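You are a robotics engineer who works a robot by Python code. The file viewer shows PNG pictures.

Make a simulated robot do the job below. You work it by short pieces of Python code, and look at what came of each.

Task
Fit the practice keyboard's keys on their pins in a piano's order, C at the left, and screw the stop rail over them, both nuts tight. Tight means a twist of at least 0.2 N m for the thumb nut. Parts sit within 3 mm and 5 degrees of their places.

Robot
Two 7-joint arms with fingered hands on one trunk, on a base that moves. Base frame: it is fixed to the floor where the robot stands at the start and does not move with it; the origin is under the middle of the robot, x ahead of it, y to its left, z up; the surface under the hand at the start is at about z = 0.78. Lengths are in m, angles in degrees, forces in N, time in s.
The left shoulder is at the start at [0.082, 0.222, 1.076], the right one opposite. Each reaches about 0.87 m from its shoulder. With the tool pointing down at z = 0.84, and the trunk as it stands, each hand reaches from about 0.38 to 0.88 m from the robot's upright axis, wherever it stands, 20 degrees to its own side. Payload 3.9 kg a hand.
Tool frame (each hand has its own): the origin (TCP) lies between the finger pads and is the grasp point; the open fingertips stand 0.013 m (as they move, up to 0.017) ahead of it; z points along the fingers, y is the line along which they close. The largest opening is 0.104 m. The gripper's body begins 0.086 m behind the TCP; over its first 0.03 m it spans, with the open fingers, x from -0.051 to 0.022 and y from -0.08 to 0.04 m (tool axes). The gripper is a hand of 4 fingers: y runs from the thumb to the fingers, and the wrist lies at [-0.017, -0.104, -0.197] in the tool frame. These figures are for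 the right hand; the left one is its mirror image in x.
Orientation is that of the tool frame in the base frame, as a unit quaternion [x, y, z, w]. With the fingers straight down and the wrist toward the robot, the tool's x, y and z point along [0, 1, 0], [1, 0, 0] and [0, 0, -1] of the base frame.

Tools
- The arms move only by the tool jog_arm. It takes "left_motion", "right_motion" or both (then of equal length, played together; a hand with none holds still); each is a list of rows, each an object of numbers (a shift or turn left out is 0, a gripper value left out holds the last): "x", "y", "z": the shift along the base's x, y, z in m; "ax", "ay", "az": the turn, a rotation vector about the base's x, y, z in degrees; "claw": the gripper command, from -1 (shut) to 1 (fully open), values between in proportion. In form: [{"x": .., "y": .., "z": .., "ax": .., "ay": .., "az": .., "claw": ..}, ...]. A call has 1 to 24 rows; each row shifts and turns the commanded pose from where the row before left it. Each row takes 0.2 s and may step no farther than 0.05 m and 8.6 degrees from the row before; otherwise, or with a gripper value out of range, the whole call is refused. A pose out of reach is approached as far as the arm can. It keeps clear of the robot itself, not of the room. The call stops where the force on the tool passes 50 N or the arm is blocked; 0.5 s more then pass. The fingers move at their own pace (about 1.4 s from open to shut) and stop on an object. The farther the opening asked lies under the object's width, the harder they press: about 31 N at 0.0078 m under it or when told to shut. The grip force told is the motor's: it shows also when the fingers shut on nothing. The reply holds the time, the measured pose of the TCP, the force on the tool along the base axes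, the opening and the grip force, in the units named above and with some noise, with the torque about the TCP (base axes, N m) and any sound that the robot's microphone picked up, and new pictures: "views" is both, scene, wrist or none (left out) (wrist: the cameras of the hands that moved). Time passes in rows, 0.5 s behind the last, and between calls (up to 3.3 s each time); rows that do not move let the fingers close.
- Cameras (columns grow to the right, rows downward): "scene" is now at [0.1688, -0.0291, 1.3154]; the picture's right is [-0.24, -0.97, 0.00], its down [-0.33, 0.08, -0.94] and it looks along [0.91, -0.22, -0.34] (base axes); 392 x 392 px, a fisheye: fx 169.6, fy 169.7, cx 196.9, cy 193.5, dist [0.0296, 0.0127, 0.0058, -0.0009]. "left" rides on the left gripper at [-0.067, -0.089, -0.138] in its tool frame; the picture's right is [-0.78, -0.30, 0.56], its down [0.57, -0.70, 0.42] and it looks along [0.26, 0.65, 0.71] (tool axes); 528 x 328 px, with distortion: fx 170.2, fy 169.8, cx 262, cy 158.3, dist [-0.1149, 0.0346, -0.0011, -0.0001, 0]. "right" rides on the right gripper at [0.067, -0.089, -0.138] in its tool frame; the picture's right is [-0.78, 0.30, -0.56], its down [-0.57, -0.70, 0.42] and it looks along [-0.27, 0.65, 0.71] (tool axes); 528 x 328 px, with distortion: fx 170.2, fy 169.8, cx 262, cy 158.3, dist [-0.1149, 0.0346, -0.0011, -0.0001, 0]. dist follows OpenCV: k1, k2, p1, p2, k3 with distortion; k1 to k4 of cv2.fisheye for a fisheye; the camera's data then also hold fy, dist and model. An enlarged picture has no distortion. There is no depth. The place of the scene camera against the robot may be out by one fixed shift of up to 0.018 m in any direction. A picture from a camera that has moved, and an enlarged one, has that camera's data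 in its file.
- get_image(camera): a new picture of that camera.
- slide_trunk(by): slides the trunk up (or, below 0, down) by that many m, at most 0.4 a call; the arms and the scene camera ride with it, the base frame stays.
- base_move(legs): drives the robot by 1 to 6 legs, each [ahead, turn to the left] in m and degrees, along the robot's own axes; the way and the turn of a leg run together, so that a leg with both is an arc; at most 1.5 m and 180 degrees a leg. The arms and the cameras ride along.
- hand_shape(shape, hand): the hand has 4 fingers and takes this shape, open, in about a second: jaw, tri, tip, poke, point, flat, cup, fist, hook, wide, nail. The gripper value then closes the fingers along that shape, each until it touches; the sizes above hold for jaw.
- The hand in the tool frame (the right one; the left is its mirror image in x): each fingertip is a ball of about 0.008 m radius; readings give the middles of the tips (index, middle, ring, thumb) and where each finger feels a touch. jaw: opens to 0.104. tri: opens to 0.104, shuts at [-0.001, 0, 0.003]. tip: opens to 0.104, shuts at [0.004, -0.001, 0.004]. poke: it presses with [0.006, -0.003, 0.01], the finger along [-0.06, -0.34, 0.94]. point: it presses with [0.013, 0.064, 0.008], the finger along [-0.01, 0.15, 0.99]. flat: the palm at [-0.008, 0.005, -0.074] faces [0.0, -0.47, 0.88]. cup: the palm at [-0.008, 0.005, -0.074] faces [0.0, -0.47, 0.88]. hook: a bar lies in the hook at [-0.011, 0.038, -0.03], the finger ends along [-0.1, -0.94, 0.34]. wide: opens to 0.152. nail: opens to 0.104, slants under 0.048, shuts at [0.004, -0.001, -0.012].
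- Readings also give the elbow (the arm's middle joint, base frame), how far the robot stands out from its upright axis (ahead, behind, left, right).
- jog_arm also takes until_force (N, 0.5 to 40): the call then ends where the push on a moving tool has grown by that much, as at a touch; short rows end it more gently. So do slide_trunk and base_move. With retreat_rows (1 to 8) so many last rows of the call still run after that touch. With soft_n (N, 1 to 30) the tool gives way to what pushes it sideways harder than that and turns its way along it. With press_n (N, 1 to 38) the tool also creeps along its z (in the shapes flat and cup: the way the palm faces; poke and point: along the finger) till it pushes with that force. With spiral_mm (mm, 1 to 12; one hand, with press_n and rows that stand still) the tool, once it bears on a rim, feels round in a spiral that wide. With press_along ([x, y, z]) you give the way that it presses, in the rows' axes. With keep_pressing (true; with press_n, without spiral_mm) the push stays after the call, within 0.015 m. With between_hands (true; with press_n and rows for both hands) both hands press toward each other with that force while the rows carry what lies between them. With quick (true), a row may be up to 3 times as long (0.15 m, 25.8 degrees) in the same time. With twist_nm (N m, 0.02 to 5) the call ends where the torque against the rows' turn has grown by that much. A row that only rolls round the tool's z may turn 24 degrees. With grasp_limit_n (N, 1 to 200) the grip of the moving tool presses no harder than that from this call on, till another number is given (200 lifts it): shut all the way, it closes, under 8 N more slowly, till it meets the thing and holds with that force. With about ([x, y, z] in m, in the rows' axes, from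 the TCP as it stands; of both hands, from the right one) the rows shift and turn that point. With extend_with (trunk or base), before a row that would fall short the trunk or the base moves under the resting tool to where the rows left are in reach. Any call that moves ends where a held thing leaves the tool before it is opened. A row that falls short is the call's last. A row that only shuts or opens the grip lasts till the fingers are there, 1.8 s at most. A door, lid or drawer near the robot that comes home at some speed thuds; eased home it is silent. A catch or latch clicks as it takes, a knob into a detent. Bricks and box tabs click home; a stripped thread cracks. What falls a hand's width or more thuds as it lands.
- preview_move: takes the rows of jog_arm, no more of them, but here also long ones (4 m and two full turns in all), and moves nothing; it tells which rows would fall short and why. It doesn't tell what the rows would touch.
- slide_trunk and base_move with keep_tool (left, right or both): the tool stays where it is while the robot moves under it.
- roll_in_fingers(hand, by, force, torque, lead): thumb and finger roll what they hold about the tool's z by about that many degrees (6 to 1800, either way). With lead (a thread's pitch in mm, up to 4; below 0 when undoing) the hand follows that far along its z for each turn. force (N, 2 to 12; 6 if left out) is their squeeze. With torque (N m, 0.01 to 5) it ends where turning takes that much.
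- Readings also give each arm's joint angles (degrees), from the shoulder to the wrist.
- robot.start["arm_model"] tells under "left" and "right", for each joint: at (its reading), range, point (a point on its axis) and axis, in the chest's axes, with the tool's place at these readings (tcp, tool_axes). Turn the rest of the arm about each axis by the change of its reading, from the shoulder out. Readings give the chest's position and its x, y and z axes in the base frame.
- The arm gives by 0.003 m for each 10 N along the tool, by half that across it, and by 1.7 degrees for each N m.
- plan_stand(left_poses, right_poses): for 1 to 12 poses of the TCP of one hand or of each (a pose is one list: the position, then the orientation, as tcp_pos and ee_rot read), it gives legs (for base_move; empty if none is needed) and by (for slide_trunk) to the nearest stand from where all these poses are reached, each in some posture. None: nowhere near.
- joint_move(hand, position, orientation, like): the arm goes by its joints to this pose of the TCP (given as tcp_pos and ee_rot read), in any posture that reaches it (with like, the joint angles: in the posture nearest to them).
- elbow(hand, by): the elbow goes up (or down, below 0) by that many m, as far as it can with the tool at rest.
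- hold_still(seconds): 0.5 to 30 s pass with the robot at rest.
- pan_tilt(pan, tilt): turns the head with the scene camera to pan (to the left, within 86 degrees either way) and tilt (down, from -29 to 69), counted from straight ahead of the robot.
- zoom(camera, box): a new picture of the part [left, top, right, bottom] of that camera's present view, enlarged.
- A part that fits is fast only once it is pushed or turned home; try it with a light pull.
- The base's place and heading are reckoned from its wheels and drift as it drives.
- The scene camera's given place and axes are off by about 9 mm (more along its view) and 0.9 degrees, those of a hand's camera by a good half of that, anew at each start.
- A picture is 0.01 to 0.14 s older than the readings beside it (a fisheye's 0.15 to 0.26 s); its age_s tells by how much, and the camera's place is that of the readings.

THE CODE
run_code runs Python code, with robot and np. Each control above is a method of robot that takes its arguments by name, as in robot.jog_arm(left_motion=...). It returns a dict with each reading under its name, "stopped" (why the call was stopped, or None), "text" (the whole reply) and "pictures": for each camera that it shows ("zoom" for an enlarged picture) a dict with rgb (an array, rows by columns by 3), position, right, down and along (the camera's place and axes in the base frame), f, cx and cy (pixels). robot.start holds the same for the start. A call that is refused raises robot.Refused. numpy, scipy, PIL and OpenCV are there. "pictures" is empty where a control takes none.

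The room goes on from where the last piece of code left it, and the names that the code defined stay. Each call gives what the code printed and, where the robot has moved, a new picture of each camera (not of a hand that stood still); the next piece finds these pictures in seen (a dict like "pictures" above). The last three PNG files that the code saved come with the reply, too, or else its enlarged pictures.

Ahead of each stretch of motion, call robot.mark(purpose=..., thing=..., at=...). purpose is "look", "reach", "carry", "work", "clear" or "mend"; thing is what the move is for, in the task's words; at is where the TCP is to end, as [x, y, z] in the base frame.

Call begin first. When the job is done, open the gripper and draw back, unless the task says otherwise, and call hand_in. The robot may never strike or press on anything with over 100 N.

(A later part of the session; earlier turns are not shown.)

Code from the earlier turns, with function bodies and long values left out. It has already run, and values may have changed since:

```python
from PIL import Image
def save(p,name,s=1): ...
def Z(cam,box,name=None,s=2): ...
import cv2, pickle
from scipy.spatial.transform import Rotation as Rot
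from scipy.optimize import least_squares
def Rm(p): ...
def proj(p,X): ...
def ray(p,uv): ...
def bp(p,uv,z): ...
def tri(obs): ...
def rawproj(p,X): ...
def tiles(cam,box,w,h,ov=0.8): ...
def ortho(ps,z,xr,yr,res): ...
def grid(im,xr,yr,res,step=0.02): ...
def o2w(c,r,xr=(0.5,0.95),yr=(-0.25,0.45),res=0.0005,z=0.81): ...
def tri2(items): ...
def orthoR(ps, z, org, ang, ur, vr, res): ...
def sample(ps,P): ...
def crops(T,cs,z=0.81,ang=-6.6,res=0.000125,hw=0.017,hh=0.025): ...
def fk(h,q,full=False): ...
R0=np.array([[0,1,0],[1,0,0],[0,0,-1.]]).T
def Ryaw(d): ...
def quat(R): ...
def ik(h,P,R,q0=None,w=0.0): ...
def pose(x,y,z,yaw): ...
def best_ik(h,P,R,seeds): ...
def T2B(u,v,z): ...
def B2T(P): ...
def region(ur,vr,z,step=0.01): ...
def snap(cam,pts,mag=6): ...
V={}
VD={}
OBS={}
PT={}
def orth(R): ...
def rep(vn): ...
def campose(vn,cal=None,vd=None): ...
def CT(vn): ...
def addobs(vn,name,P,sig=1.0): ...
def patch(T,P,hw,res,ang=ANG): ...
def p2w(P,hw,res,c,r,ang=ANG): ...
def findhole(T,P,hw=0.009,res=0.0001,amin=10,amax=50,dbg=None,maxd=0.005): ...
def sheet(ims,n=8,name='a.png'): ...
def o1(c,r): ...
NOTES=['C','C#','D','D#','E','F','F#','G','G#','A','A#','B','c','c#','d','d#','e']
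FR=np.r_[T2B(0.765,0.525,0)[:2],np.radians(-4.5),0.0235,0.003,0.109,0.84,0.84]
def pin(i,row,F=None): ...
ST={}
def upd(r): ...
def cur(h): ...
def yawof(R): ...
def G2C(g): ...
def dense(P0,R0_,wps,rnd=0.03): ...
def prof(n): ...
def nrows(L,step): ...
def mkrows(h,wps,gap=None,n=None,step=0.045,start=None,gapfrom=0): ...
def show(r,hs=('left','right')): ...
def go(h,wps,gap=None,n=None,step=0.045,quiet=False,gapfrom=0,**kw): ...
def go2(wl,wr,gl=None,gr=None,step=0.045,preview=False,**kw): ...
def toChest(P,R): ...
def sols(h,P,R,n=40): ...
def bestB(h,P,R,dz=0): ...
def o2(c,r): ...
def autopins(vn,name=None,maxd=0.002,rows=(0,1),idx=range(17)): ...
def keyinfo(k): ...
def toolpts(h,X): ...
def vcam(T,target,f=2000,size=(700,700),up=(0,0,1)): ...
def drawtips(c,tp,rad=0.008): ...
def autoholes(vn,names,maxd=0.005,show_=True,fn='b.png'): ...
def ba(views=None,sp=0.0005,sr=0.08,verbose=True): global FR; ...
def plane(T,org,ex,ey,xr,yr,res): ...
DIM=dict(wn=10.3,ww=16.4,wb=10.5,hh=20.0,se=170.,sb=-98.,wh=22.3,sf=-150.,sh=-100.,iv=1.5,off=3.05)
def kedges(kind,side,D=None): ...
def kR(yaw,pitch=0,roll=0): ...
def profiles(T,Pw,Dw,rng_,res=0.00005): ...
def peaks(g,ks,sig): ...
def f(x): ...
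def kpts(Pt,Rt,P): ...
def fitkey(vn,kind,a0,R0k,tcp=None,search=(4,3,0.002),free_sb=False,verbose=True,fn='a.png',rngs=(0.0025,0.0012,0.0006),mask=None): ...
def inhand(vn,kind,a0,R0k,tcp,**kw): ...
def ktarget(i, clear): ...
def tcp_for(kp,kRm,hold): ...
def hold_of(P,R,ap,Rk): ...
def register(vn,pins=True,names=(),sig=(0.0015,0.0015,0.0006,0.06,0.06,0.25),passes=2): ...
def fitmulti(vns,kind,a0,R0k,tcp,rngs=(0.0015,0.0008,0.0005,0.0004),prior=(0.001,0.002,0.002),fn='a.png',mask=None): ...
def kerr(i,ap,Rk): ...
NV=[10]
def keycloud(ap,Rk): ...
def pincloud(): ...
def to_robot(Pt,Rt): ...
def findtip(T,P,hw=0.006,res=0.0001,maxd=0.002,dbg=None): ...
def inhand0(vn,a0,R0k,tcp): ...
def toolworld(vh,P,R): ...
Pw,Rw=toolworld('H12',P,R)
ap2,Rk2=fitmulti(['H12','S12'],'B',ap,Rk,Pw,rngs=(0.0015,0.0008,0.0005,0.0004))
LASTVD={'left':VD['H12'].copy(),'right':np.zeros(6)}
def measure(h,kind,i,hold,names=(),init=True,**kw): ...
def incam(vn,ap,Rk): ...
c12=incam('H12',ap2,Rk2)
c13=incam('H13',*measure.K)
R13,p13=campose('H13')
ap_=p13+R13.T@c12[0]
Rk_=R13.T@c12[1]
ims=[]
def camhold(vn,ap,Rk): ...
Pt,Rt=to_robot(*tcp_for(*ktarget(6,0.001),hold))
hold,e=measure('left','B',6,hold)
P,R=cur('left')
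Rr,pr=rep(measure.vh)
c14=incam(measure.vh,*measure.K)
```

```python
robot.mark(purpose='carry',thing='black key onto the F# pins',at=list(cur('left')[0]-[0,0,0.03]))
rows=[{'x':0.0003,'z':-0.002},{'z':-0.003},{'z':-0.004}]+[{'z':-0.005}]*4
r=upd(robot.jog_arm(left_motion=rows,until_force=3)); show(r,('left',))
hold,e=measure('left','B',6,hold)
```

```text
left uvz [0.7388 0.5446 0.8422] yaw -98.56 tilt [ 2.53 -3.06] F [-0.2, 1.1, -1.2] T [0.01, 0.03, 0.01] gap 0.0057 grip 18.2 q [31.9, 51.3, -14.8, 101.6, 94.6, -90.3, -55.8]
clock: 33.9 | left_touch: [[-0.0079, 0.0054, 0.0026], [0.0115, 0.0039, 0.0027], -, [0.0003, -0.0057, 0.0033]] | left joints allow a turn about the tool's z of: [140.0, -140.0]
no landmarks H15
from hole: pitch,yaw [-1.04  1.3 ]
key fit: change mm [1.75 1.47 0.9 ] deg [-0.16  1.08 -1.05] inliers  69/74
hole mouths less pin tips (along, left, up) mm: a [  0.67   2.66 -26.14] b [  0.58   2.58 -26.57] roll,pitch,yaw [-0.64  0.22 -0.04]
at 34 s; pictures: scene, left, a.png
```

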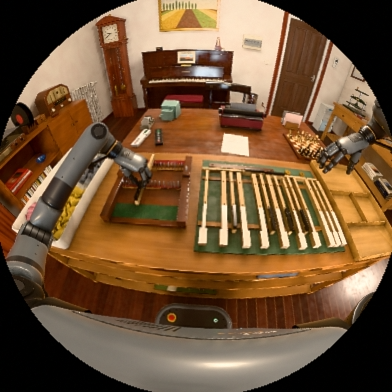

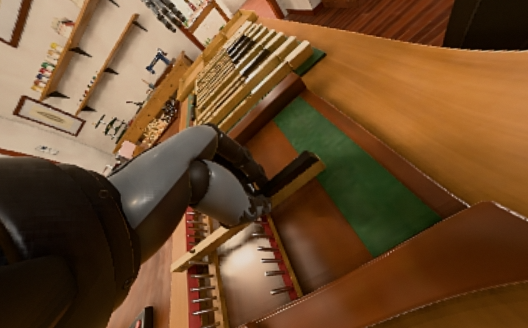

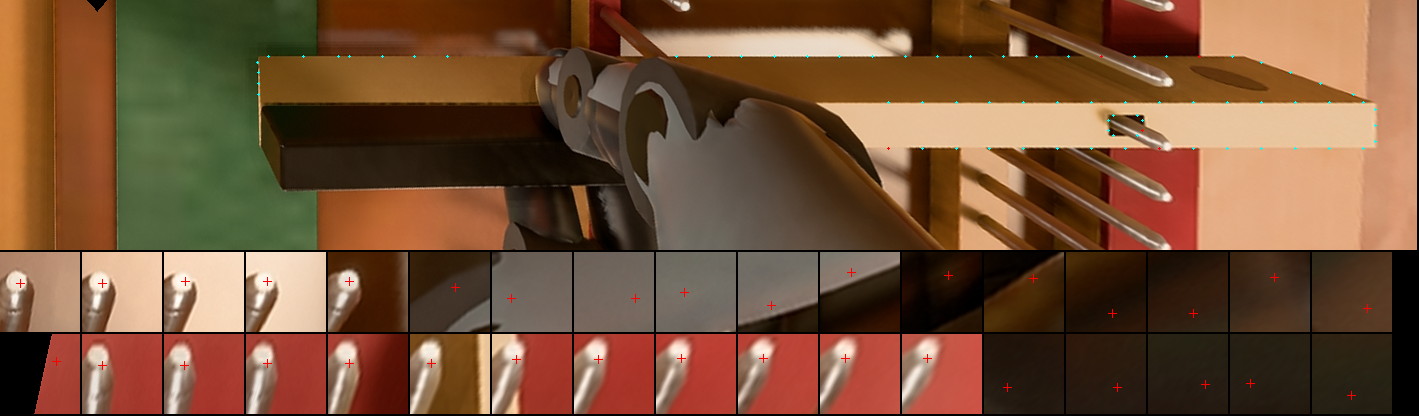

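```python
# tool pose from the camera's pose (nominal mount), and a running estimate of each tool's pose
HE={}
pl,pr_=robot.start['pictures']['left'],robot.start['pictures']['right']
Ml=Rm(pl)@R0; Mr=Rm(pr_)@R0; mir=np.array([[1,-1,-1],[-1,1,1],[-1,1,1]])
Ml=orth((Ml+Mr*mir)/2); HE['left']=(np.array([-0.067,-0.089,-0.138]),Ml); HE['right']=(np.array([0.067,-0.089,-0.138]),Ml*mir)
def toolworld(vh):
    h=V[vh]['cam']; Rr,pr=rep(vh); R=Rr.T@HE[h][1]; P=pr-R@HE[h][0]
    vd=VD.get(vh,np.zeros(6)); dR=Rot.from_rotvec(vd[3:]).as_matrix(); pc=campose(vh,None,np.zeros(6))[1]
    return pc+vd[:3]+dR@(P-pc),dR@R
def read(h): return np.array(ST[h+'_tcp_pos'],float),Rot.from_quat(ST[h+'_ee_rot']).as_matrix()
EST={'right':read('right')}
def cur(h): return EST[h][0].copy(),EST[h][1].copy()
def jog(h,rows,quiet=False,**kw):
    r=upd(robot.jog_arm(**{h+'_motion':rows},**kw)); P,R=EST[h]
    for w in rows:
        P=P+[w.get('x',0),w.get('y',0),w.get('z',0)]; R=Rot.from_rotvec([w.get('ax',0),w.get('ay',0),w.get('az',0)],degrees=True).as_matrix()@R
    Pm,Rm_=read(h)
    if r.get('stopped') or np.linalg.norm(P-Pm)>0.004 or 'press_n' in kw or 'soft_n' in kw:
        if not r.get('stopped'): print('estimate reset; off by',np.round((Pm-P)*1e3,1))
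        P,R=Pm,Rm_
    EST[h]=(P,R)
    if not quiet or r.get('stopped'): show(r,(h,))
    return r
def go(h,wps,gap=None,n=None,step=0.045,quiet=False,gapfrom=0,tail=[],head=[],**kw):
    return jog(h,list(head)+mkrows(h,wps,gap,n,step,gapfrom=gapfrom)+list(tail),quiet,**kw)
def findtip(T,P,hw=0.007,res=0.0001,maxd=0.002,dbg=None):
    im=patch(T,P,hw,res); b=im[...,2].astype(np.float32); n=b.shape[0]
    yy,xx=np.mgrid[-20:21,-20:21]; rr=np.hypot(xx,yy)
    disk=(rr<=9.5).astype(np.float32); disk/=disk.sum(); ring=((rr>13)&(rr<=19)).astype(np.float32); ring/=ring.sum()
    m=cv2.filter2D(b,-1,disk); m2=cv2.filter2D(b*b,-1,disk); rg=cv2.filter2D(b,-1,ring); g=m-0.6*rg-0.6*np.sqrt(np.maximum(m2-m*m,0))
    g=cv2.GaussianBlur(g,(0,0),1.5)
    R_,C_=np.mgrid[:n,:n]; g2=np.where(np.hypot(R_-n/2,C_-n/2)*res<maxd,g,-1e3)
    r,c=np.unravel_index(np.argmax(g2),g.shape); ok=np.hypot(r-n/2,c-n/2)*res<maxd-2*res and m[r,c]>150 and g[r,c]>85 and m[r,c]-rg[r,c]>30
    if dbg is not None:
        im=im[30:-30,30:-30].copy(); cv2.drawMarker(im,(int(c)-30,int(r)-30),(0,0,255) if ok else (255,0,0),0,8,1); dbg.append(im)
    return p2w(P,hw,res,c,r) if ok else None
def register(vn,pins=True,names=(),sig=(0.0012,0.0012,0.0012,0.08,0.08,0.15),passes=(0.0042,0.0015,0.001)):
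    VD[vn]=np.zeros(6); dbg=[]
    for md in passes:
        if pins: dbg=autopins(vn,maxd=md)
        if names: autoholes(vn,names,show_=False)
        ob=[(pin(k[1][1],k[1][2]) if isinstance(k[1],tuple) else PT[k[1]],v[0],v[1]) for k,v in OBS.items() if k[0]==vn]
        if len(ob)<2: print('NO LANDMARKS',vn); register.n=0; return dbg
        X=np.array([o[0] for o in ob]); D=np.array([o[1] for o in ob]); S=np.array([o[2] for o in ob]); sg=np.r_[sig[:3],np.radians(sig[3:])]
        def err(x):
            R,p=campose(vn,None,x); return np.cross((X-p)@R.T,D)
        w=np.ones(len(ob)); x=VD[vn]
        for k in range(8):
            x=least_squares(lambda x:np.r_[(err(x)/(S*0.00008)[:,None]*w[:,None]).ravel(),x/sg],x,x_scale=1e-3).x
            e=np.linalg.norm(err(x),axis=1); w=1/np.sqrt(1+(e/(S*0.0001))**2)
        VD[vn]=x
    ks=[k for k in OBS if k[0]==vn]; good=[k for k,e_ in zip(ks,e) if e_<0.0003]; register.n=len(good)
    print(vn,'landmarks front/rear/other',[sum(1 for k in good if isinstance(k[1],tuple) and k[1][2]==j) for j in (0,1)],sum(1 for k in good if not isinstance(k[1],tuple)),'of',len(ob),'median mm %.2f'%(np.median(e)*1e3),'shift',np.round(x[:3]*1e3,2),np.round(np.degrees(x[3:]),2))
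    for k in ks: OBS.pop(k)
    return dbg
def measure(h,kind,i,hold,names=(),init=True,pins=True,**kw):
    P,R=cur(h); ap,Rk=P+R@hold[0],R@hold[1]; NV[0]+=1; vh='H%d'%NV[0]
    pts=np.vstack([keycloud(ap,Rk)]+([pincloud()] if pins else [])+([np.array([PT[n] for n in names])] if names else [])); V[vh]=snap(h,pts)
    dbg=register(vh,names=names,pins=pins)
    Pw,Rw=toolworld(vh); print('tool less estimate mm',np.round(B2T(Pw-P)*1e3,2),'deg',np.round(Rot.from_matrix(Rw@R.T).as_rotvec(degrees=True),2))
    if register.n>=3: EST[h]=(Pw,Rw)
    a1,R1=Pw+Rw@hold[0],Rw@hold[1]
    if init:
        o=inhand0(vh,a1,R1,Pw)
        if o is not None: a1,R1=o
    ap,Rk=fitmulti([vh],kind,a1,R1,Pw,**dict(dict(rngs=(0.0025,0.0015,0.0008,0.0005,0.0004)),**kw))
    if dbg:
        top=np.array(Image.open('a.png')); sheet(dbg,17,'a.png'); bot=np.array(Image.open('a.png'))
        w=max(top.shape[1],bot.shape[1]); Image.fromarray(np.vstack([np.pad(x,((0,0),(0,w-x.shape[1]),(0,0))) for x in (top,bot)])).save('a.png')
    e=kerr(i,ap,Rk) if i is not None else None; measure.vh=vh; measure.K=(ap,Rk)
    return hold_of(Pw,Rw,ap,Rk),e
def showhold(hd,h='left'):
    B=(Ryaw(-90) if h=='left' else Ryaw(90)); Rr=B@hd[1]; print('hold: TCP in key frame mm',np.round(-hd[1].T@hd[0]*1e3,2),'key roll,pitch,yaw against upright hand',np.round(Rot.from_matrix(Rr).as_rotvec(degrees=True),2))
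register('H15'); EST['left']=toolworld('H15')
Pw,Rw=toolworld('H14'); a14,R14=(lambda R,p:(p+R.T@c14[0],R.T@c14[1]))(*campose('H14')); hold=hold_of(Pw,Rw,a14,R14); showhold(hold)
HOLD={('left','B'):hold}
P,R=cur('left'); kerr(6,P+R@hold[0],R@hold[1])
r=jog('left',[{'z':-0.0015},{'z':-0.001}],until_force=2.5)
robot.mark(purpose='clear',thing='black key F#',at=list(P+[0,0,0.04]))
r=jog('left',[{'claw':G2C(0.022)}])
def grasp_pose(h,k,s,ztcp,roll=3.0,yawo=2.0,lat=0.0):
    a,d,y=keyinfo(k); sg=1 if h=='left' else -1
    R=Rot.from_rotvec(-sg*roll*d,degrees=True).as_matrix()@Ryaw(y-sg*(90+yawo)); G=a+d*s+lat*np.array([-d[1],d[0],0]); G[2]=a[2]+ztcp
    return G,R
G,Rg=grasp_pose('left','W1',0.025,-0.001)
robot.mark(purpose='reach',thing='white key for D',at=list(G))
P,R=cur('left')
r=go('left',[(np.r_[P[:2],0.915],None,0.03),(np.r_[G[:2],0.905],Rg,0.05),(G+[0,0,0.022],None)],step=0.04)
NV[0]+=1; vh='H%d'%NV[0]; V[vh]=snap('left',region((0.68,0.83),(0.0,0.33),0.8155))
register(vh,pins=False,names=['W1a','W1b','B2a','W3a','W4a','B3a','W5a']); Pw,Rw=toolworld(vh); P,R=cur('left'); print('tool less estimate',B2T(Pw-P)*1e3,Rot.from_matrix(Rw@R.T).as_rotvec(degrees=True))
p=Z('scene',[100,145,200,235],'b.png',2)
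```

```text
H15 landmarks front/rear/other [5, 11] 0 of 16 median mm 0.07 shift [-0.36 -0.42 -0.29] [ 0.04  0.03 -0.04]
hold: TCP in key frame mm [-26.6   -1.6   10.34] key roll,pitch,yaw against upright hand [2.19 3.08 3.35]
hole mouths less pin tips (along, left, up) mm: a [  0.54   0.13 -27.39] b [  0.46  -0.35 -27.67] roll,pitch,yaw [-0.57  0.14 -0.25]
left uvz [0.7398 0.543  0.8399] yaw -98.57 tilt [ 2.6 -3.1] F [-0.7, 0.6, -0.5] T [-0.02, 0.03, 0.01] gap 0.0057 grip 18.2 q [31.7, 51.2, -14.9, 101.5, 94.4, -90.1, -56.0]
clock: 34.5 | left_touch: [[-0.0081, 0.0049, 0.0037], [0.0109, 0.0035, 0.003], -, [0.0016, -0.0059, 0.0032]] | left joints allow a turn about the tool's z of: [140.0, -140.0]
left uvz [0.7398 0.543  0.8399] yaw -98.57 tilt [ 2.6 -3.1] F [-0.3, -0.3, -1.1] T [-0.02, -0.02, 0.05] gap 0.0236 grip 0.2 q [31.7, 51.2, -14.9, 101.5, 94.3, -90.0, -56.1]
clock: 35.8 | left_mean force: [-0.24, 0.01, -0.05] | right_mean force: [-0.12, 0.04, -0.19] | left joints allow a turn about the tool's z of: [140.0, -140.0]
left uvz [0.7229 0.3104 0.8365] yaw -99.64 tilt [-0.4  -2.97] F [0.5, -0.5, -0.5] T [-0.03, 0.01, 0.01] gap 0.0236 grip 0.1 q [46.4, 31.9, -36.7, 102.7, 79.8, -80.2, -33.0]
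clock: 38.6 | left joints allow a turn about the tool's z of: [150.0, -120.0]
H16 landmarks front/rear/other [0, 0] 6 of 6 median mm 0.03 shift [-1.36  0.83 -0.84] [0.05 0.01 0.03]
tool less estimate [ 0.8717 -0.1746 -0.315 ] [ 0.3189 -0.3553  0.1949]
at 39 s; pictures: scene, left, b.png
```

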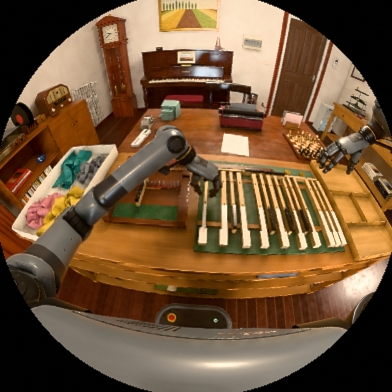

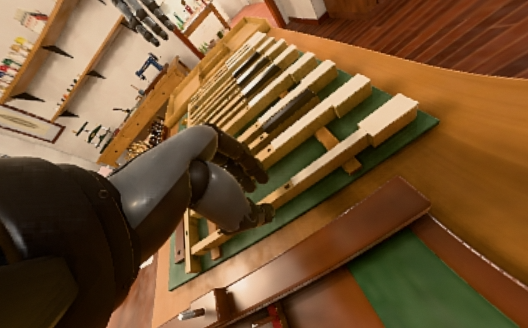

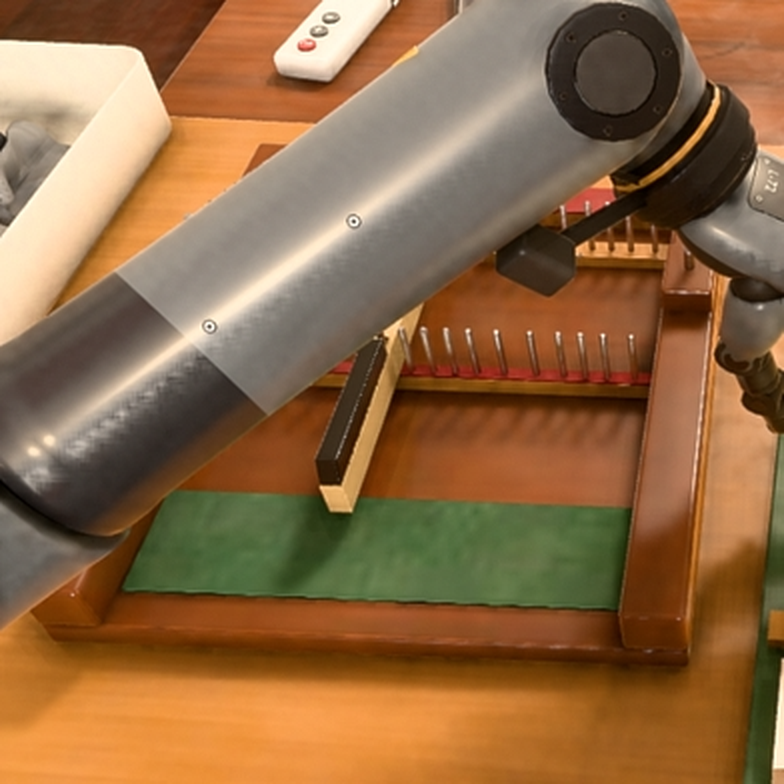

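```python
EST['left']=(Pw,Rw)
G,Rg=grasp_pose('left','W1',0.025,-0.001,lat=-0.001)
robot.mark(purpose='reach',thing='white key for D',at=list(G))
r=go('left',[(G,Rg)],step=0.012,until_force=5)
if not r['stopped']:
    r=jog('left',[{'claw':-1}],grasp_limit_n=18)
    a,d,y=keyinfo('W1'); hold0=hold_of(G,Rg,a,kR(y))
    Pt,Rt=tcp_for(*ktarget(2,0.008),hold0)
    robot.mark(purpose='carry',thing='white key for D',at=list(Pt-[0,0,0.035]))
    r=go('left',[(G+[0,0,0.10],None)],step=0.035)
    hold,e=measure('left','D',None,hold0,names=['W2a','B2a','W3a','W4a','B3a','W5a','B6b','railL'],pins=False); showhold(hold0); showhold(hold)
```

```text
left uvz [0.7229 0.3094 0.8145] yaw -99.64 tilt [-0.4  -2.97] F [-0.5, -1.1, 0.5] T [-0.01, 0.0, 0.0] gap 0.0236 grip 0.1 q [44.7, 31.4, -37.7, 101.6, 79.4, -78.7, -35.2]
clock: 39.8 | left joints allow a turn about the tool's z of: [150.0, -130.0]
left uvz [0.7229 0.3094 0.8145] yaw -99.64 tilt [-0.4  -2.97] F [0.6, 0.4, 0.2] T [0.0, 0.01, 0.01] gap 0.0075 grip 18.8 q [44.7, 31.4, -37.7, 101.6, 79.4, -78.7, -35.2]
clock: 41.1 | left_mean force: [-0.02, -0.29, 0.17] | left_touch: [[-0.0074, 0.0029, 0.0034], [0.0105, 0.0016, 0.0029], -, [0.0003, -0.0074, 0.0026]] | right_mean force: [0.42, 0.21, 0.31] | left joints allow a turn about the tool's z of: [150.0, -130.0]
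left uvz [0.7229 0.3094 0.9145] yaw -99.64 tilt [-0.4  -2.97] F [0.2, -0.4, -1.0] T [0.0, -0.01, 0.01] gap 0.0049 grip 18.3 q [53.1, 32.5, -31.8, 103.8, 85.6, -86.4, -27.8]
clock: 42.4 | left_touch: [[-0.0078, 0.0054, 0.0022], [0.0108, 0.0024, 0.0035], -, [0.0, -0.0069, 0.003]] | left joints allow a turn about the tool's z of: [150.0, -210.0]
H17 landmarks front/rear/other [0, 0] 6 of 6 median mm 0.03 shift [ 0.28  0.05 -0.34] [ 0.01 -0.04 -0.04]
tool less estimate mm [-0.64  0.15  0.63] deg [-0.06  0.18 -0.29]
from hole: pitch,yaw [-0.04  3.84]
key fit: change mm [ 0.79  0.91 -0.53] deg [ 1.56  0.23 -1.06] inliers  92/94
hold: TCP in key frame mm [25. -1. -1.] key roll,pitch,yaw against upright hand [3.   0.05 2.  ]
hold: TCP in key frame mm [24.23 -1.91 -0.45] key roll,pitch,yaw against upright hand [4.54 0.24 4.78]
at 42 s; pictures: scene, left, a.png
```

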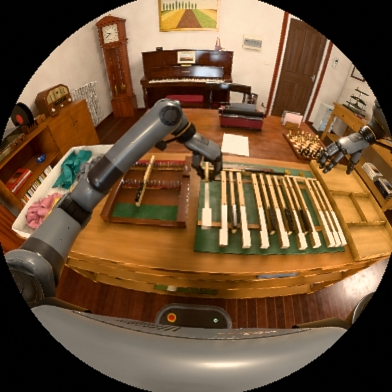

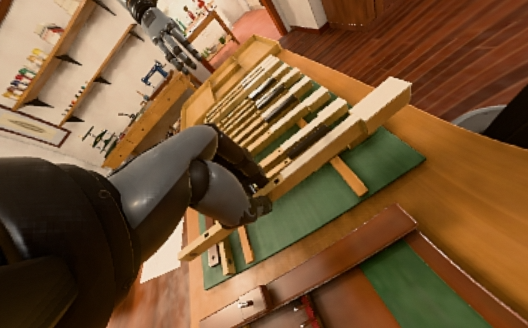

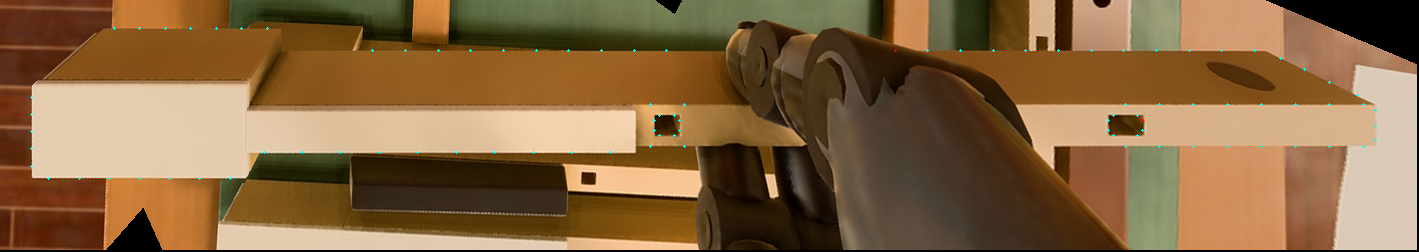

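```python
HOLD[('left','W')]=hold
def carry(h,i,hold,clear=0.007,zc=0.925,lift=None,step=0.042):
    P,R=cur(h); Pt,Rt=tcp_for(*ktarget(i,clear),hold)
    w=[]
    if lift is not None: w.append((np.r_[P[:2],zc],None,lift))
    mid2=Pt+(P-Pt)*min(0.25,0.03/np.linalg.norm((P-Pt)[:2])); mid2[2]=zc
    w+=[(mid2,Rt,0.035),(Pt,None)]
    return go(h,w,step=step,tail=[{'x':0}])
def align(h,kind,i,hold,clear=0.001,n=2):
    Pt,Rt=tcp_for(*ktarget(i,clear),hold); r=go(h,[(Pt,Rt)],n=n,quiet=True,tail=[{'x':0}] if n>1 else [])
    return measure(h,kind,i,hold)
r=carry('left',2,hold)
hold,e=measure('left','D',2,hold); showhold(hold)
hold,e=align('left','D',2,hold); showhold(hold)
```

```text
left uvz [0.7884 0.6023 0.8659] yaw -99.73 tilt [-0.34 -4.53] F [0.4, 0.2, 0.1] T [0.0, -0.02, 0.0] gap 0.0049 grip 18.1 q [43.9, 49.3, -14.6, 78.6, 97.3, -99.9, -66.9]
clock: 44.8 | left_touch: [[-0.0079, 0.0047, 0.0026], [0.0111, 0.0022, 0.0025], -, [0.0011, -0.0075, 0.0032]] | left joints allow a turn about the tool's z of: [110.0, -220.0]
H18 landmarks front/rear/other [13, 1] 0 of 14 median mm 0.03 shift [ 0.54  0.13 -0.03] [-0.01  0.02 -0.04]
tool less estimate mm [ 0.61  0.85 -1.45] deg [-0.03 -0.03 -0.16]
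from hole: pitch,yaw [-0.33  0.65]
key fit: change mm [0.15 0.19 0.04] deg [-0.23  0.16 -0.25] inliers  93/95
hole mouths less pin tips (along, left, up) mm: a [0.84 0.83 5.5 ] b [0.76 1.29 5.89] roll,pitch,yaw [-0.26 -0.21  0.24]
hold: TCP in key frame mm [24.08 -2.09 -0.49] key roll,pitch,yaw against upright hand [4.32 0.04 5.18]
H19 landmarks front/rear/other [13, 2] 0 of 15 median mm 0.05 shift [0.73 0.54 0.01] [-0.    0.    0.03]
tool less estimate mm [-0.8  -0.54  0.  ] deg [-0.2  -0.22  0.24]
from hole: pitch,yaw [-0.02  0.03]
key fit: change mm [ 0.02 -0.04 -0.04] deg [ 0.04  0.03 -0.04] inliers  93/95
hole mouths less pin tips (along, left, up) mm: a [-0.73 -0.71  0.87] b [-0.81 -0.26  1.28] roll,pitch,yaw [-0.13 -0.21  0.23]
hold: TCP in key frame mm [24.05 -2.05 -0.46] key roll,pitch,yaw against upright hand [4.36 0.06 5.17]
at 46 s; pictures: scene, left, a.png
```

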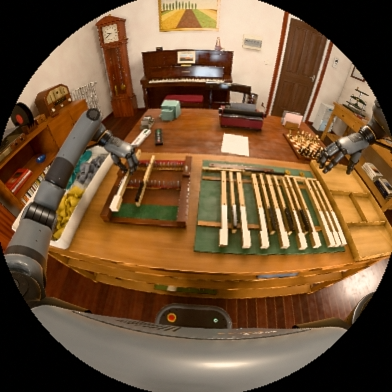

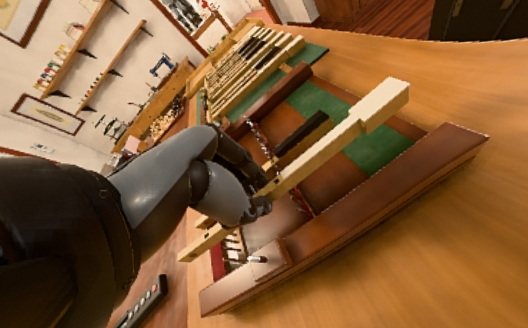

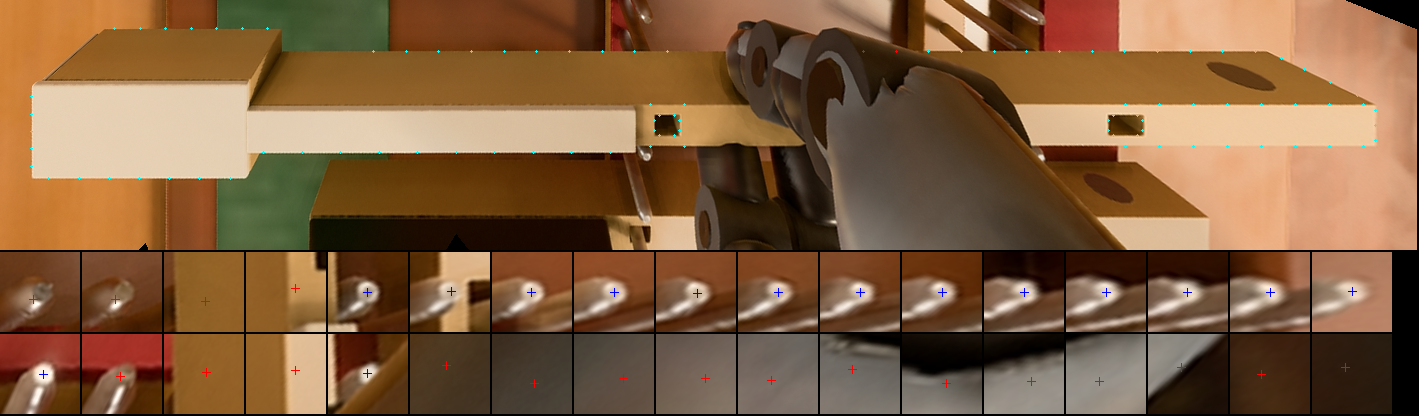

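```python
HOLD[('left','W')]=hold
def descend(h,e,depth=0.030,gain=0.7,F=3,quiet=False):
    Fm=kR(np.degrees(FR[2])); m=e.mean(0); c=-gain*(Fm@[m[0],m[1],0])*1e-3; tot=depth+m[2]*1e-3
    rows=[{'x':c[0],'y':c[1],'z':-0.0007},{'z':-0.002},{'z':-0.0035}]; rest=tot-0.0062; n=int(np.ceil(rest/0.005)); rows+=[{'z':-rest/n}]*n
    z0=cur(h)[0][2]; r=jog(h,rows,until_force=F,quiet=quiet); print('went down mm %.1f of %.1f'%((z0-cur(h)[0][2])*1e3,tot*1e3)); return r
r=descend('left',e)
hold2,e2=measure('left','D',2,hold)
```

```text
left uvz [0.788  0.6019 0.8288] yaw -99.89 tilt [-0.29 -4.48] F [0.2, 0.6, -1.1] T [0.03, 0.03, -0.01] gap 0.0052 grip 18.3 q [41.5, 47.9, -15.8, 77.8, 95.4, -97.6, -69.6]
clock: 47.5 | left_touch: [[-0.0072, 0.0046, 0.0027], [0.0111, 0.0017, 0.0021], -, [0.0012, -0.0063, 0.0033]] | left joints allow a turn about the tool's z of: [110.0, -220.0]
went down mm 31.1 of 31.1
H20 landmarks front/rear/other [13, 5] 0 of 18 median mm 0.03 shift [-0.49  1.23  0.58] [-0.    0.05 -0.02]
tool less estimate mm [ 0.44 -0.12  1.09] deg [ 0.06  0.16 -0.01]
from hole: pitch,yaw [-1.21  0.1 ]
key fit: change mm [0.02 0.12 0.2 ] deg [-0.36  0.38 -0.37] inliers  84/95
hole mouths less pin tips (along, left, up) mm: a [  0.5   -0.37 -29.2 ] b [  0.4   -0.46 -27.5 ] roll,pitch,yaw [-0.44 -0.89 -0.05]
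at 48 s; pictures: scene, left, a.png
```

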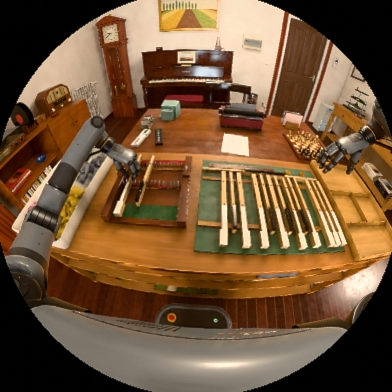

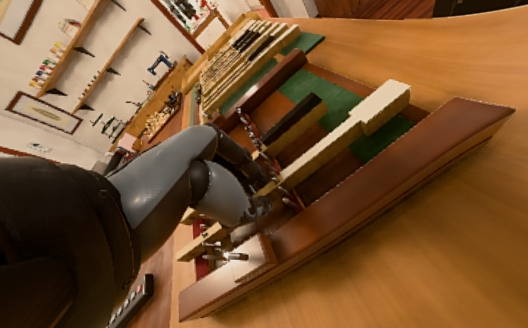

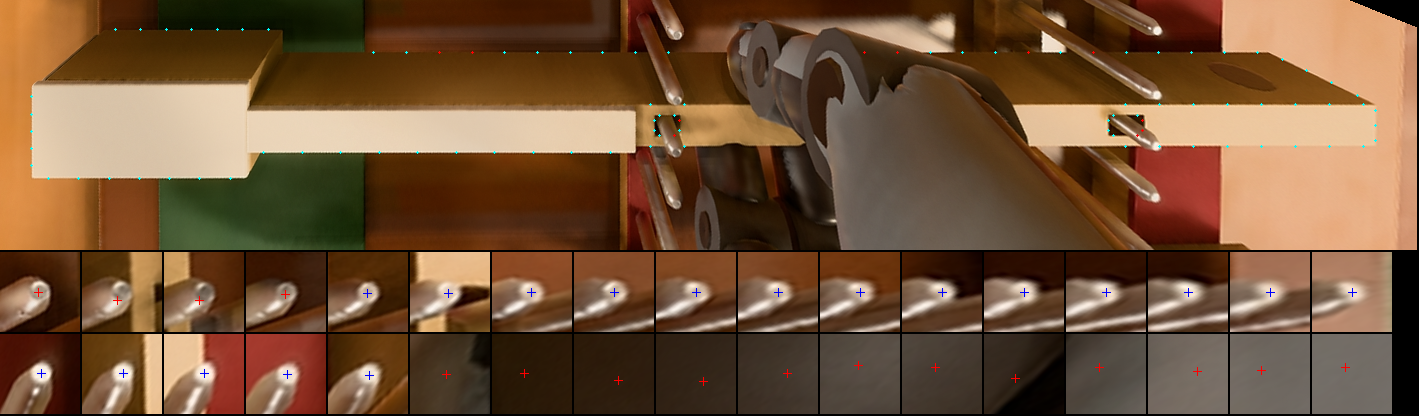

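```python
WID={'B':0.0105,'D':0.0101,'C':0.0163,'E':0.0163}
KIND=dict(W1='D',W2='E',W3='C',W4='E',W5='C',W6='D',W7='D',W8='C',W9='D',W10='E',**{'B%d'%i:'B' for i in range(1,8)})
GR={('left','B'):dict(s=-0.026,ztcp=0.0116,roll=3.0,yawo=3.0,lat=-0.001),('left','W'):dict(s=0.025,ztcp=-0.001,roll=3.5,yawo=4.5,lat=-0.0017)}
def cls(k): return 'B' if k[0]=='B' else 'W'
def release(h,kind,name,extra=0.010):
    P,R=cur(h); robot.mark(purpose='clear',thing='key '+name,at=list(P+[0,0,0.05]))
    return jog(h,[{'claw':G2C(WID[kind]+extra)}],quiet=True)
def approach(h,k,i,gap,zc=0.912,up=0.022,**over):
    G,Rg=grasp_pose(h,k,**dict(GR[(h,cls(k))],**over)); P,R=cur(h)
    robot.mark(purpose='reach',thing=('black' if k[0]=='B' else 'white')+' key for '+NOTES[i],at=list(G))
    w=[(np.r_[P[:2],zc+0.003],None,0.03)] if P[2]<zc-0.01 else []
    mid=G+(P-G)*min(0.25,0.02/np.linalg.norm((P-G)[:2])); mid[2]=zc-0.005
    r=go(h,w+[(mid,Rg,0.045),(G+[0,0,up],None)],step=0.042,gap=gap,gapfrom=3 if w else 0,quiet=True,tail=[{'x':0}])
    if r['stopped']: raise RuntimeError('stopped on the way')
    return relook(h,k)
def relook(h,k):
    a,d,y=keyinfo(k); NV[0]+=1; vh='H%d'%NV[0]; V[vh]=snap(h,keycloud(a,kR(y))); Pw,Rw=toolworld(vh)
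    ap,Rk=fitmulti([vh],KIND[k],a,kR(y),Pw,rngs=(0.003,0.0018,0.001,0.0005,0.0004),prior=(0.002,0.002,0.0012),fn='c.png')
    # keep the key's stored place; move the tool's estimate instead
    yk=np.degrees(np.arctan2(Rk[1,0],Rk[0,0])); dR=Rot.from_euler('z',y-yk,degrees=True).as_matrix()
    Pn,Rn=a+dR@(Pw-ap),dR@Rw; P,R=cur(h)
    print('seen from the key, tool less estimate mm',np.round(B2T(Pn-P)*1e3,2),'deg',np.round(Rot.from_matrix(Rn@R.T).as_rotvec(degrees=True),2))
    return Pn-P,y-yk+yawof(Rw)-yawof(R)
def grasp(h,k,off=None,F=5,**over):
    G,Rg=grasp_pose(h,k,**dict(GR[(h,cls(k))],**over))
    if off is not None:
        if np.linalg.norm(off[0])>0.005 or abs(off[1])>2: raise RuntimeError('key not where expected')
        G=G-off[0]*0.8
    r=go(h,[(G,Rg)],step=0.012,until_force=F,quiet=True)
    if r['stopped'] and cur(h)[0][2]-G[2]>0.0025: raise RuntimeError('stopped above the key')
    r=jog(h,[{'claw':-1}],grasp_limit_n=18,quiet=True); print('closed: gap',r[h+'_finger_gap'],r.get(h+'_touch'))
    if r[h+'_finger_gap']<WID[KIND[k]]-0.0075: raise RuntimeError('no key in the fingers')
def bring(h,k,i,hold=None,clear=0.008,**kw):
    hold=HOLD[(h,cls(k))] if hold is None else hold
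    robot.mark(purpose='carry',thing=('black' if k[0]=='B' else 'white')+' key to the '+NOTES[i]+' pins',at=list(tcp_for(*ktarget(i,-0.03),hold)[0]))
    r=carry(h,i,hold,clear=clear,lift=0.03,**kw)
    if r['stopped']: raise RuntimeError('stopped while carrying')
    hold,e=measure(h,KIND[k],i,hold); showhold(hold,h); return hold,e
release('left','D','D',0.009)
off=approach('left','B2',3,0.0175)
grasp('left','B2',off)
hold,e=bring('left','B2',3,clear=0.010)
```

```text
key fit: change mm [-0.39 -0.17  0.4 ] deg [-0.1   0.06  0.05] inliers  71/73
seen from the key, tool less estimate mm [ 1.67 -0.78 -0.  ] deg [ 0.18  0.03 -0.03]
closed: gap 0.0055 [[-0.0073, 0.0058, 0.0044], [0.0113, 0.0048, 0.0033], None, [0.0007, -0.005, 0.0028]]
left uvz [0.7379 0.5895 0.8797] yaw -98.33 tilt [ 2.81 -2.53] F [0.0, -0.3, -0.4] T [0.02, 0.02, -0.03] gap 0.0045 grip 18.0 q [32.4, 54.2, -8.4, 99.4, 97.9, -96.9, -57.4]
clock: 58.1 | left_touch: [[-0.0086, 0.0054, 0.0039], [0.0112, 0.0056, 0.003], -, [0.0003, -0.0055, 0.0036]] | left joints allow a turn about the tool's z of: [130.0, -140.0]
H22 landmarks front/rear/other [4, 5] 0 of 9 median mm 0.09 shift [-0.44  1.46  0.42] [-0.02  0.08 -0.  ]
tool less estimate mm [-0.52  0.66  0.04] deg [ 0.2   0.18 -0.1 ]
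from hole: pitch,yaw [-0.99 -2.65]
key fit: change mm [-0.13 -0.54 -0.32] deg [ 0.61 -0.13  0.17] inliers  70/74
hole mouths less pin tips (along, left, up) mm: a [-0.11 -0.66 10.18] b [-0.33 -5.62 11.94] roll,pitch,yaw [ 0.79 -0.94 -2.58]
hold: TCP in key frame mm [-26.47  -1.06  10.65] key roll,pitch,yaw against upright hand [2.76 2.01 0.83]
at 58 s; pictures: scene, left, c.png, a.png
```

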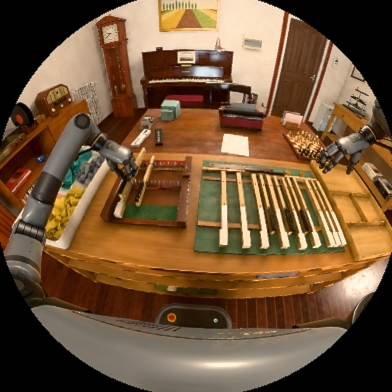

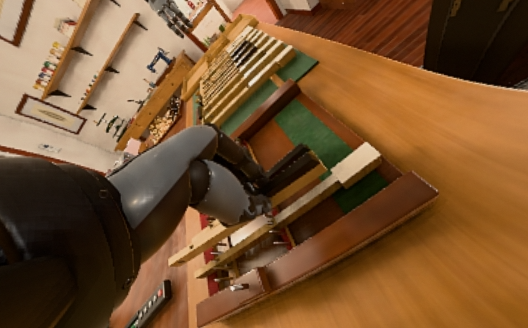

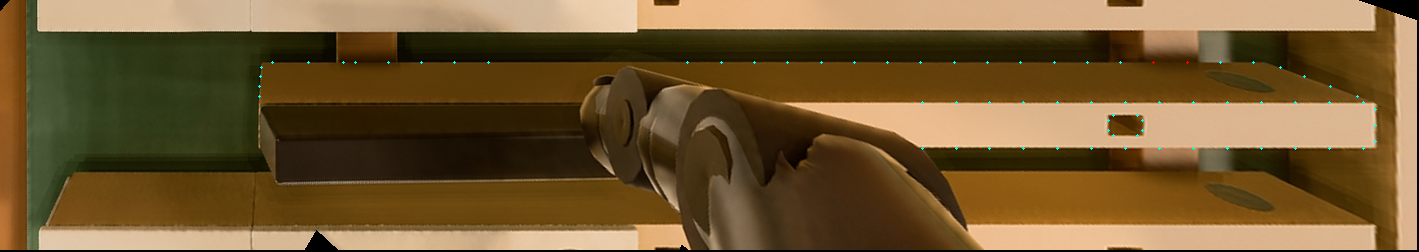

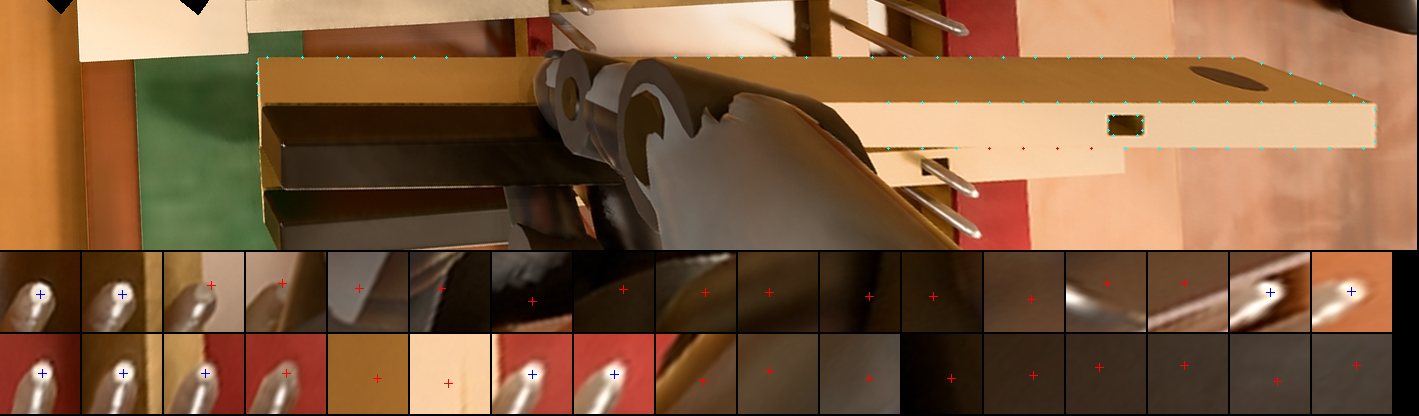

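```python
def good(e,lat=0.9,lon=1.3): return abs(e[:,1]).max()<lat and abs(e[:,0]).max()<lon and e[:,2].min()>-0.5
def lineup(h,kind,i,hold,clear=0.0012,tries=3):
    hold,e=align(h,kind,i,hold,clear=clear,n=3)
    for t in range(tries-1):
        m=e.mean(0)
        if (good(e-[m[0],m[1],0],0.55) and abs(m[1])<1.3 and abs(m[0])<1.6) or register.n<3: break
        P,R=cur(h); Pt,Rt=tcp_for(*ktarget(i,clear),hold); g=0.85
        r=go(h,[(P+(Pt-P)*g,Rot.from_rotvec(g*Rot.from_matrix(Rt@R.T).as_rotvec()).as_matrix()@R)],n=1,quiet=True,tail=[{'x':0}])
        hold,e=measure(h,kind,i,hold)
    m=e.mean(0); ok=good(e-[m[0],m[1],0],0.55) and abs(m[1])<1.3 and abs(m[0])<1.6 and register.n>=3
    return hold,e,ok
hold,e,ok=lineup('left','B',3,hold)
if ok:
    r=descend('left',e,depth=0.027); hold2,e2=measure('left','B',3,hold)
```

```text
H23 landmarks front/rear/other [6, 4] 0 of 10 median mm 0.05 shift [-0.28  1.04 -0.28] [ 0.05  0.02 -0.02]
tool less estimate mm [ 1.18 -0.16 -0.45] deg [-0.08 -0.25  0.01]
from hole: pitch,yaw [0.05 0.03]
key fit: change mm [-0.   -0.11 -0.13] deg [ 0.17 -0.04  0.01] inliers  74/74
hole mouths less pin tips (along, left, up) mm: a [ 1.3  -0.23  0.74] b [ 1.21 -0.14  1.21] roll,pitch,yaw [ 0.11 -0.25  0.04]
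STOPPED stopped in row 4 (left hand): the force on the tool changed by as much as was asked; the commanded pose now lies on the row's line, as far along as the tool got
left uvz [0.737  0.5911 0.8672] yaw -95.79 tilt [ 1.92 -2.85] F [-0.2, 0.5, 0.1] T [0.05, 0.03, -0.02] gap 0.0051 grip 17.9 q [30.6, 53.7, -8.3, 99.6, 97.0, -94.9, -56.2]
clock: 60.4 | left_touch: [[-0.0071, 0.0059, 0.0041], [0.0109, 0.0053, 0.0031], -, [-0.0008, -0.0062, 0.0029]] | left joints allow a turn about the tool's z of: [130.0, -140.0] | stopped in row 4 (left hand): the force on the tool changed by as much as was asked; the commanded pose now lies on the row's line, as far along as the tool got
went down mm 3.5 of 28.0
H24 landmarks front/rear/other [5, 5] 0 of 10 median mm 0.06 shift [-0.44  0.26  0.89] [-0.08  0.08  0.08]
tool less estimate mm [ 0.47 -1.91  0.62] deg [-0.11 -0.1  -0.01]
from hole: pitch,yaw [-0.47  1.46]
key fit: change mm [-0.13  0.17 -0.13] deg [-0.46 -0.08 -0.02] inliers  74/74
hole mouths less pin tips (along, left, up) mm: a [-0.3  -0.2  -2.03] b [-0.43  2.64 -0.45] roll,pitch,yaw [-0.29 -0.83  1.48]
at 60 s; pictures: scene, left, a.png
```

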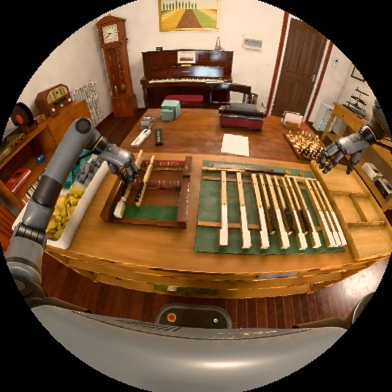

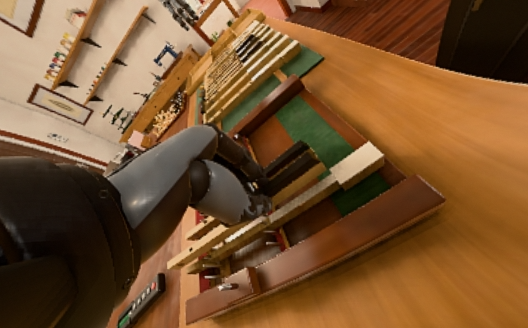

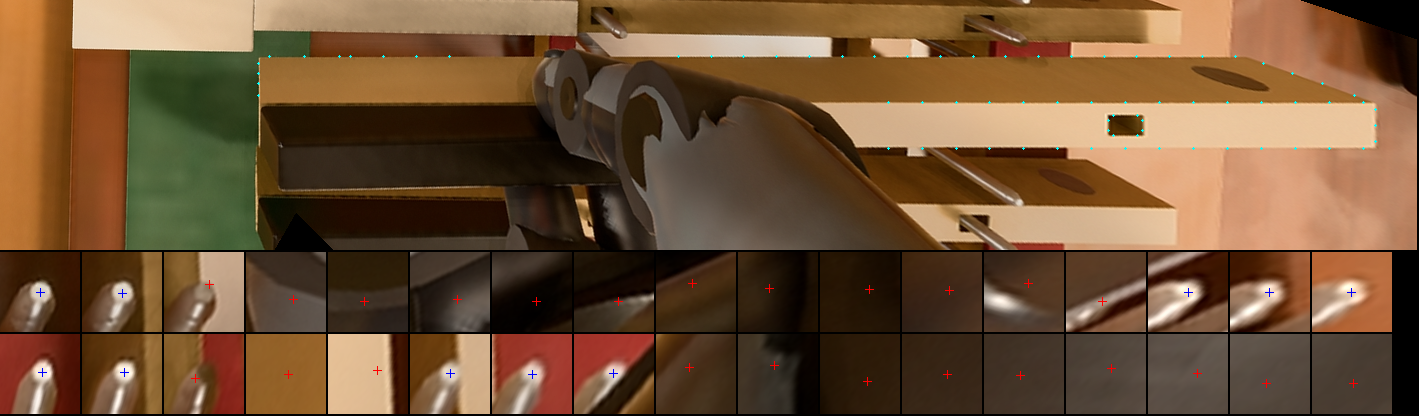

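```python
PITCH=1.6
def ktarget(i,clear,pitch=None):
    pitch=PITCH if pitch is None else pitch
    Rk=kR(np.degrees(FR[2]),pitch); mb=pin(i,1)+[0,0,0.0012+clear]
    return mb-Rk@[0.110,0,-DIM['hh']*1e-3],Rk
def descend(h,e,depth=0.030,gain=0.6,F=3,quiet=False,hold=None,level=True):
    Fm=kR(np.degrees(FR[2])); m=e[1]*0.6+e[0]*0.4; c=-gain*(Fm@[m[0],m[1],0])*1e-3
    pt=np.degrees((e[0,2]-e[1,2])/110); P,R=cur(h); tot=depth+e[0,2]*1e-3
    rows=[{'x':c[0],'y':c[1],'z':-0.0007},{'z':-0.002},{'z':-0.003},{'z':-0.004}]; rest=tot-0.0097; n=max(1,int(np.ceil(rest/0.005)))
    sa=0.0 if hold is None else (-hold[1].T@hold[0])[0]
    for k in range(n):
        w={'z':-rest/n}
        if level:
            rv=-Fm[:,1]*pt/n; w.update(ax=rv[0],ay=rv[1]); w['z']+=np.radians(pt/n)*sa
        rows.append(w)
    r=jog(h,rows,until_force=F,quiet=quiet); print('went down mm %.1f of %.1f'%((P[2]-cur(h)[0][2])*1e3,tot*1e3)); return r
robot.mark(purpose='mend',thing='black key onto the D# pins',at=list(cur('left')[0]+[0,0,0.007]))
hold=hold2
P,R=cur('left'); r=go('left',[(P+[0,0,0.004],None)],n=1,quiet=True)
hold,e,ok=lineup('left','B',3,hold,clear=0.001); showhold(hold); print(ok)
```

```text
H25 landmarks front/rear/other [5, 5] 0 of 10 median mm 0.07 shift [-0.34  0.66 -0.78] [-0.03  0.06 -0.02]
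tool less estimate mm [ 0.38  0.36 -0.06] deg [ 0.1  -0.12  0.16]
from hole: pitch,yaw [ 0.84 -0.38]
key fit: change mm [-0.09  0.09  0.28] deg [-0.3   0.07 -0.  ] inliers  73/74
hole mouths less pin tips (along, left, up) mm: a [-0.    0.24  3.95] b [-0.19 -0.18 -0.68] roll,pitch,yaw [-0.2   2.41 -0.21]
H26 landmarks front/rear/other [5, 6] 0 of 11 median mm 0.07 shift [1.22 1.15 0.37] [-0.02  0.06  0.13]
tool less estimate mm [-0.46 -0.71 -0.33] deg [-0.16  0.24 -0.17]
from hole: pitch,yaw [-0.03 -0.01]
key fit: change mm [0.03 0.06 0.  ] deg [-0.12  0.04 -0.06] inliers  74/74
hole mouths less pin tips (along, left, up) mm: a [-0.46 -0.86  3.63] b [-0.61 -1.4  -0.12] roll,pitch,yaw [-0.33  1.95 -0.27]
hold: TCP in key frame mm [-26.27  -1.27  10.63] key roll,pitch,yaw against upright hand [2.05 2.35 1.86]
True
at 62 s; pictures: scene, left, a.png
```

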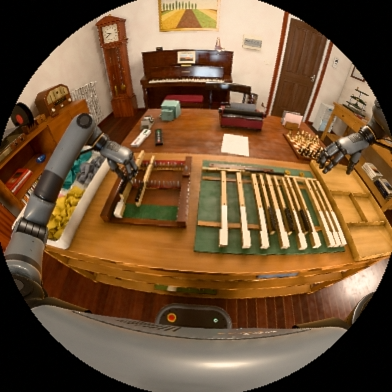

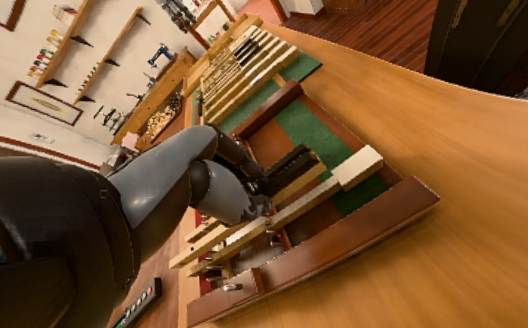

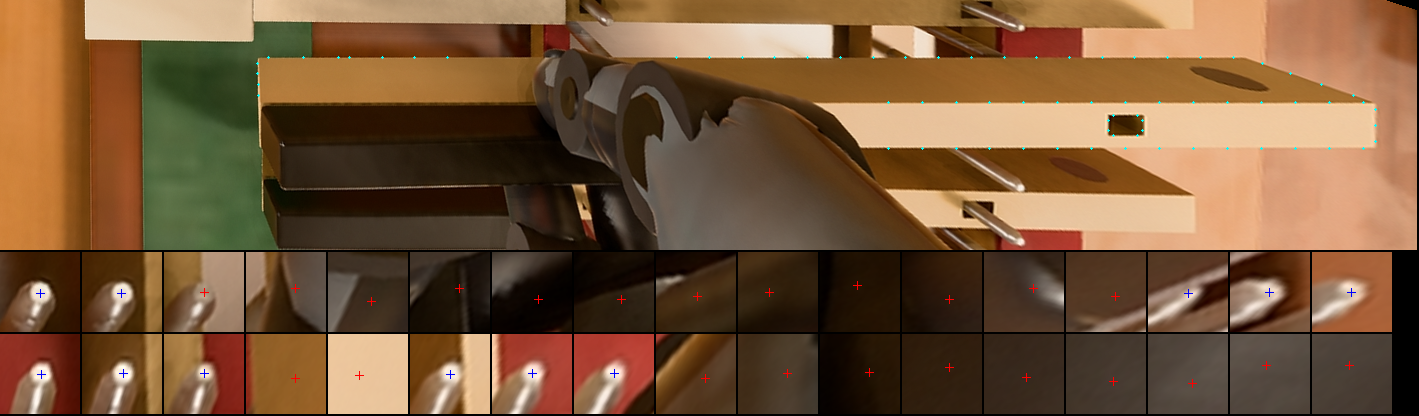

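```python
robot.mark(purpose='carry',thing='black key onto the D# pins',at=list(cur('left')[0]-[0,0,0.03]))
r=descend('left',e,depth=0.027,gain=0.85,hold=hold); hold2,e2=measure('left','B',3,hold)
```

```text
STOPPED stopped in row 9 (left hand): the force on the tool changed by as much as was asked; the commanded pose now lies on the row's line, as far along as the tool got
left uvz [0.7397 0.5927 0.8439] yaw -97.16 tilt [ 2.14 -2.43] F [-2.4, -0.1, 0.9] T [0.02, 0.03, -0.01] gap 0.005 grip 18.3 q [29.6, 52.8, -9.8, 98.4, 95.4, -94.1, -59.4]
clock: 65.1 | left_touch: [[-0.0079, 0.0064, 0.0045], [0.0111, 0.0045, 0.0028], -, [0.0003, -0.0059, 0.0022]] | left joints allow a turn about the tool's z of: [130.0, -200.0] | stopped in row 9 (left hand): the force on the tool changed by as much as was asked; the commanded pose now lies on the row's line, as far along as the tool got
went down mm 30.6 of 30.6
H27 landmarks front/rear/other [4, 8] 0 of 12 median mm 0.10 shift [-0.57  0.3  -0.2 ] [-0.01  0.09 -0.04]
tool less estimate mm [-1.13 -1.83  0.06] deg [-0.12  0.04  0.02]
from hole: pitch,yaw [ 0.34 -0.06]
key fit: change mm [-1.97  0.17  2.2 ] deg [ 6.77  0.51 -0.15] inliers  41/74
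hole mouths less pin tips (along, left, up) mm: a [ -2.05   4.49 -23.82] b [ -2.15   3.54 -25.45] roll,pitch,yaw [ 6.51  0.82 -0.55]
at 65 s; pictures: scene, left, a.png
```

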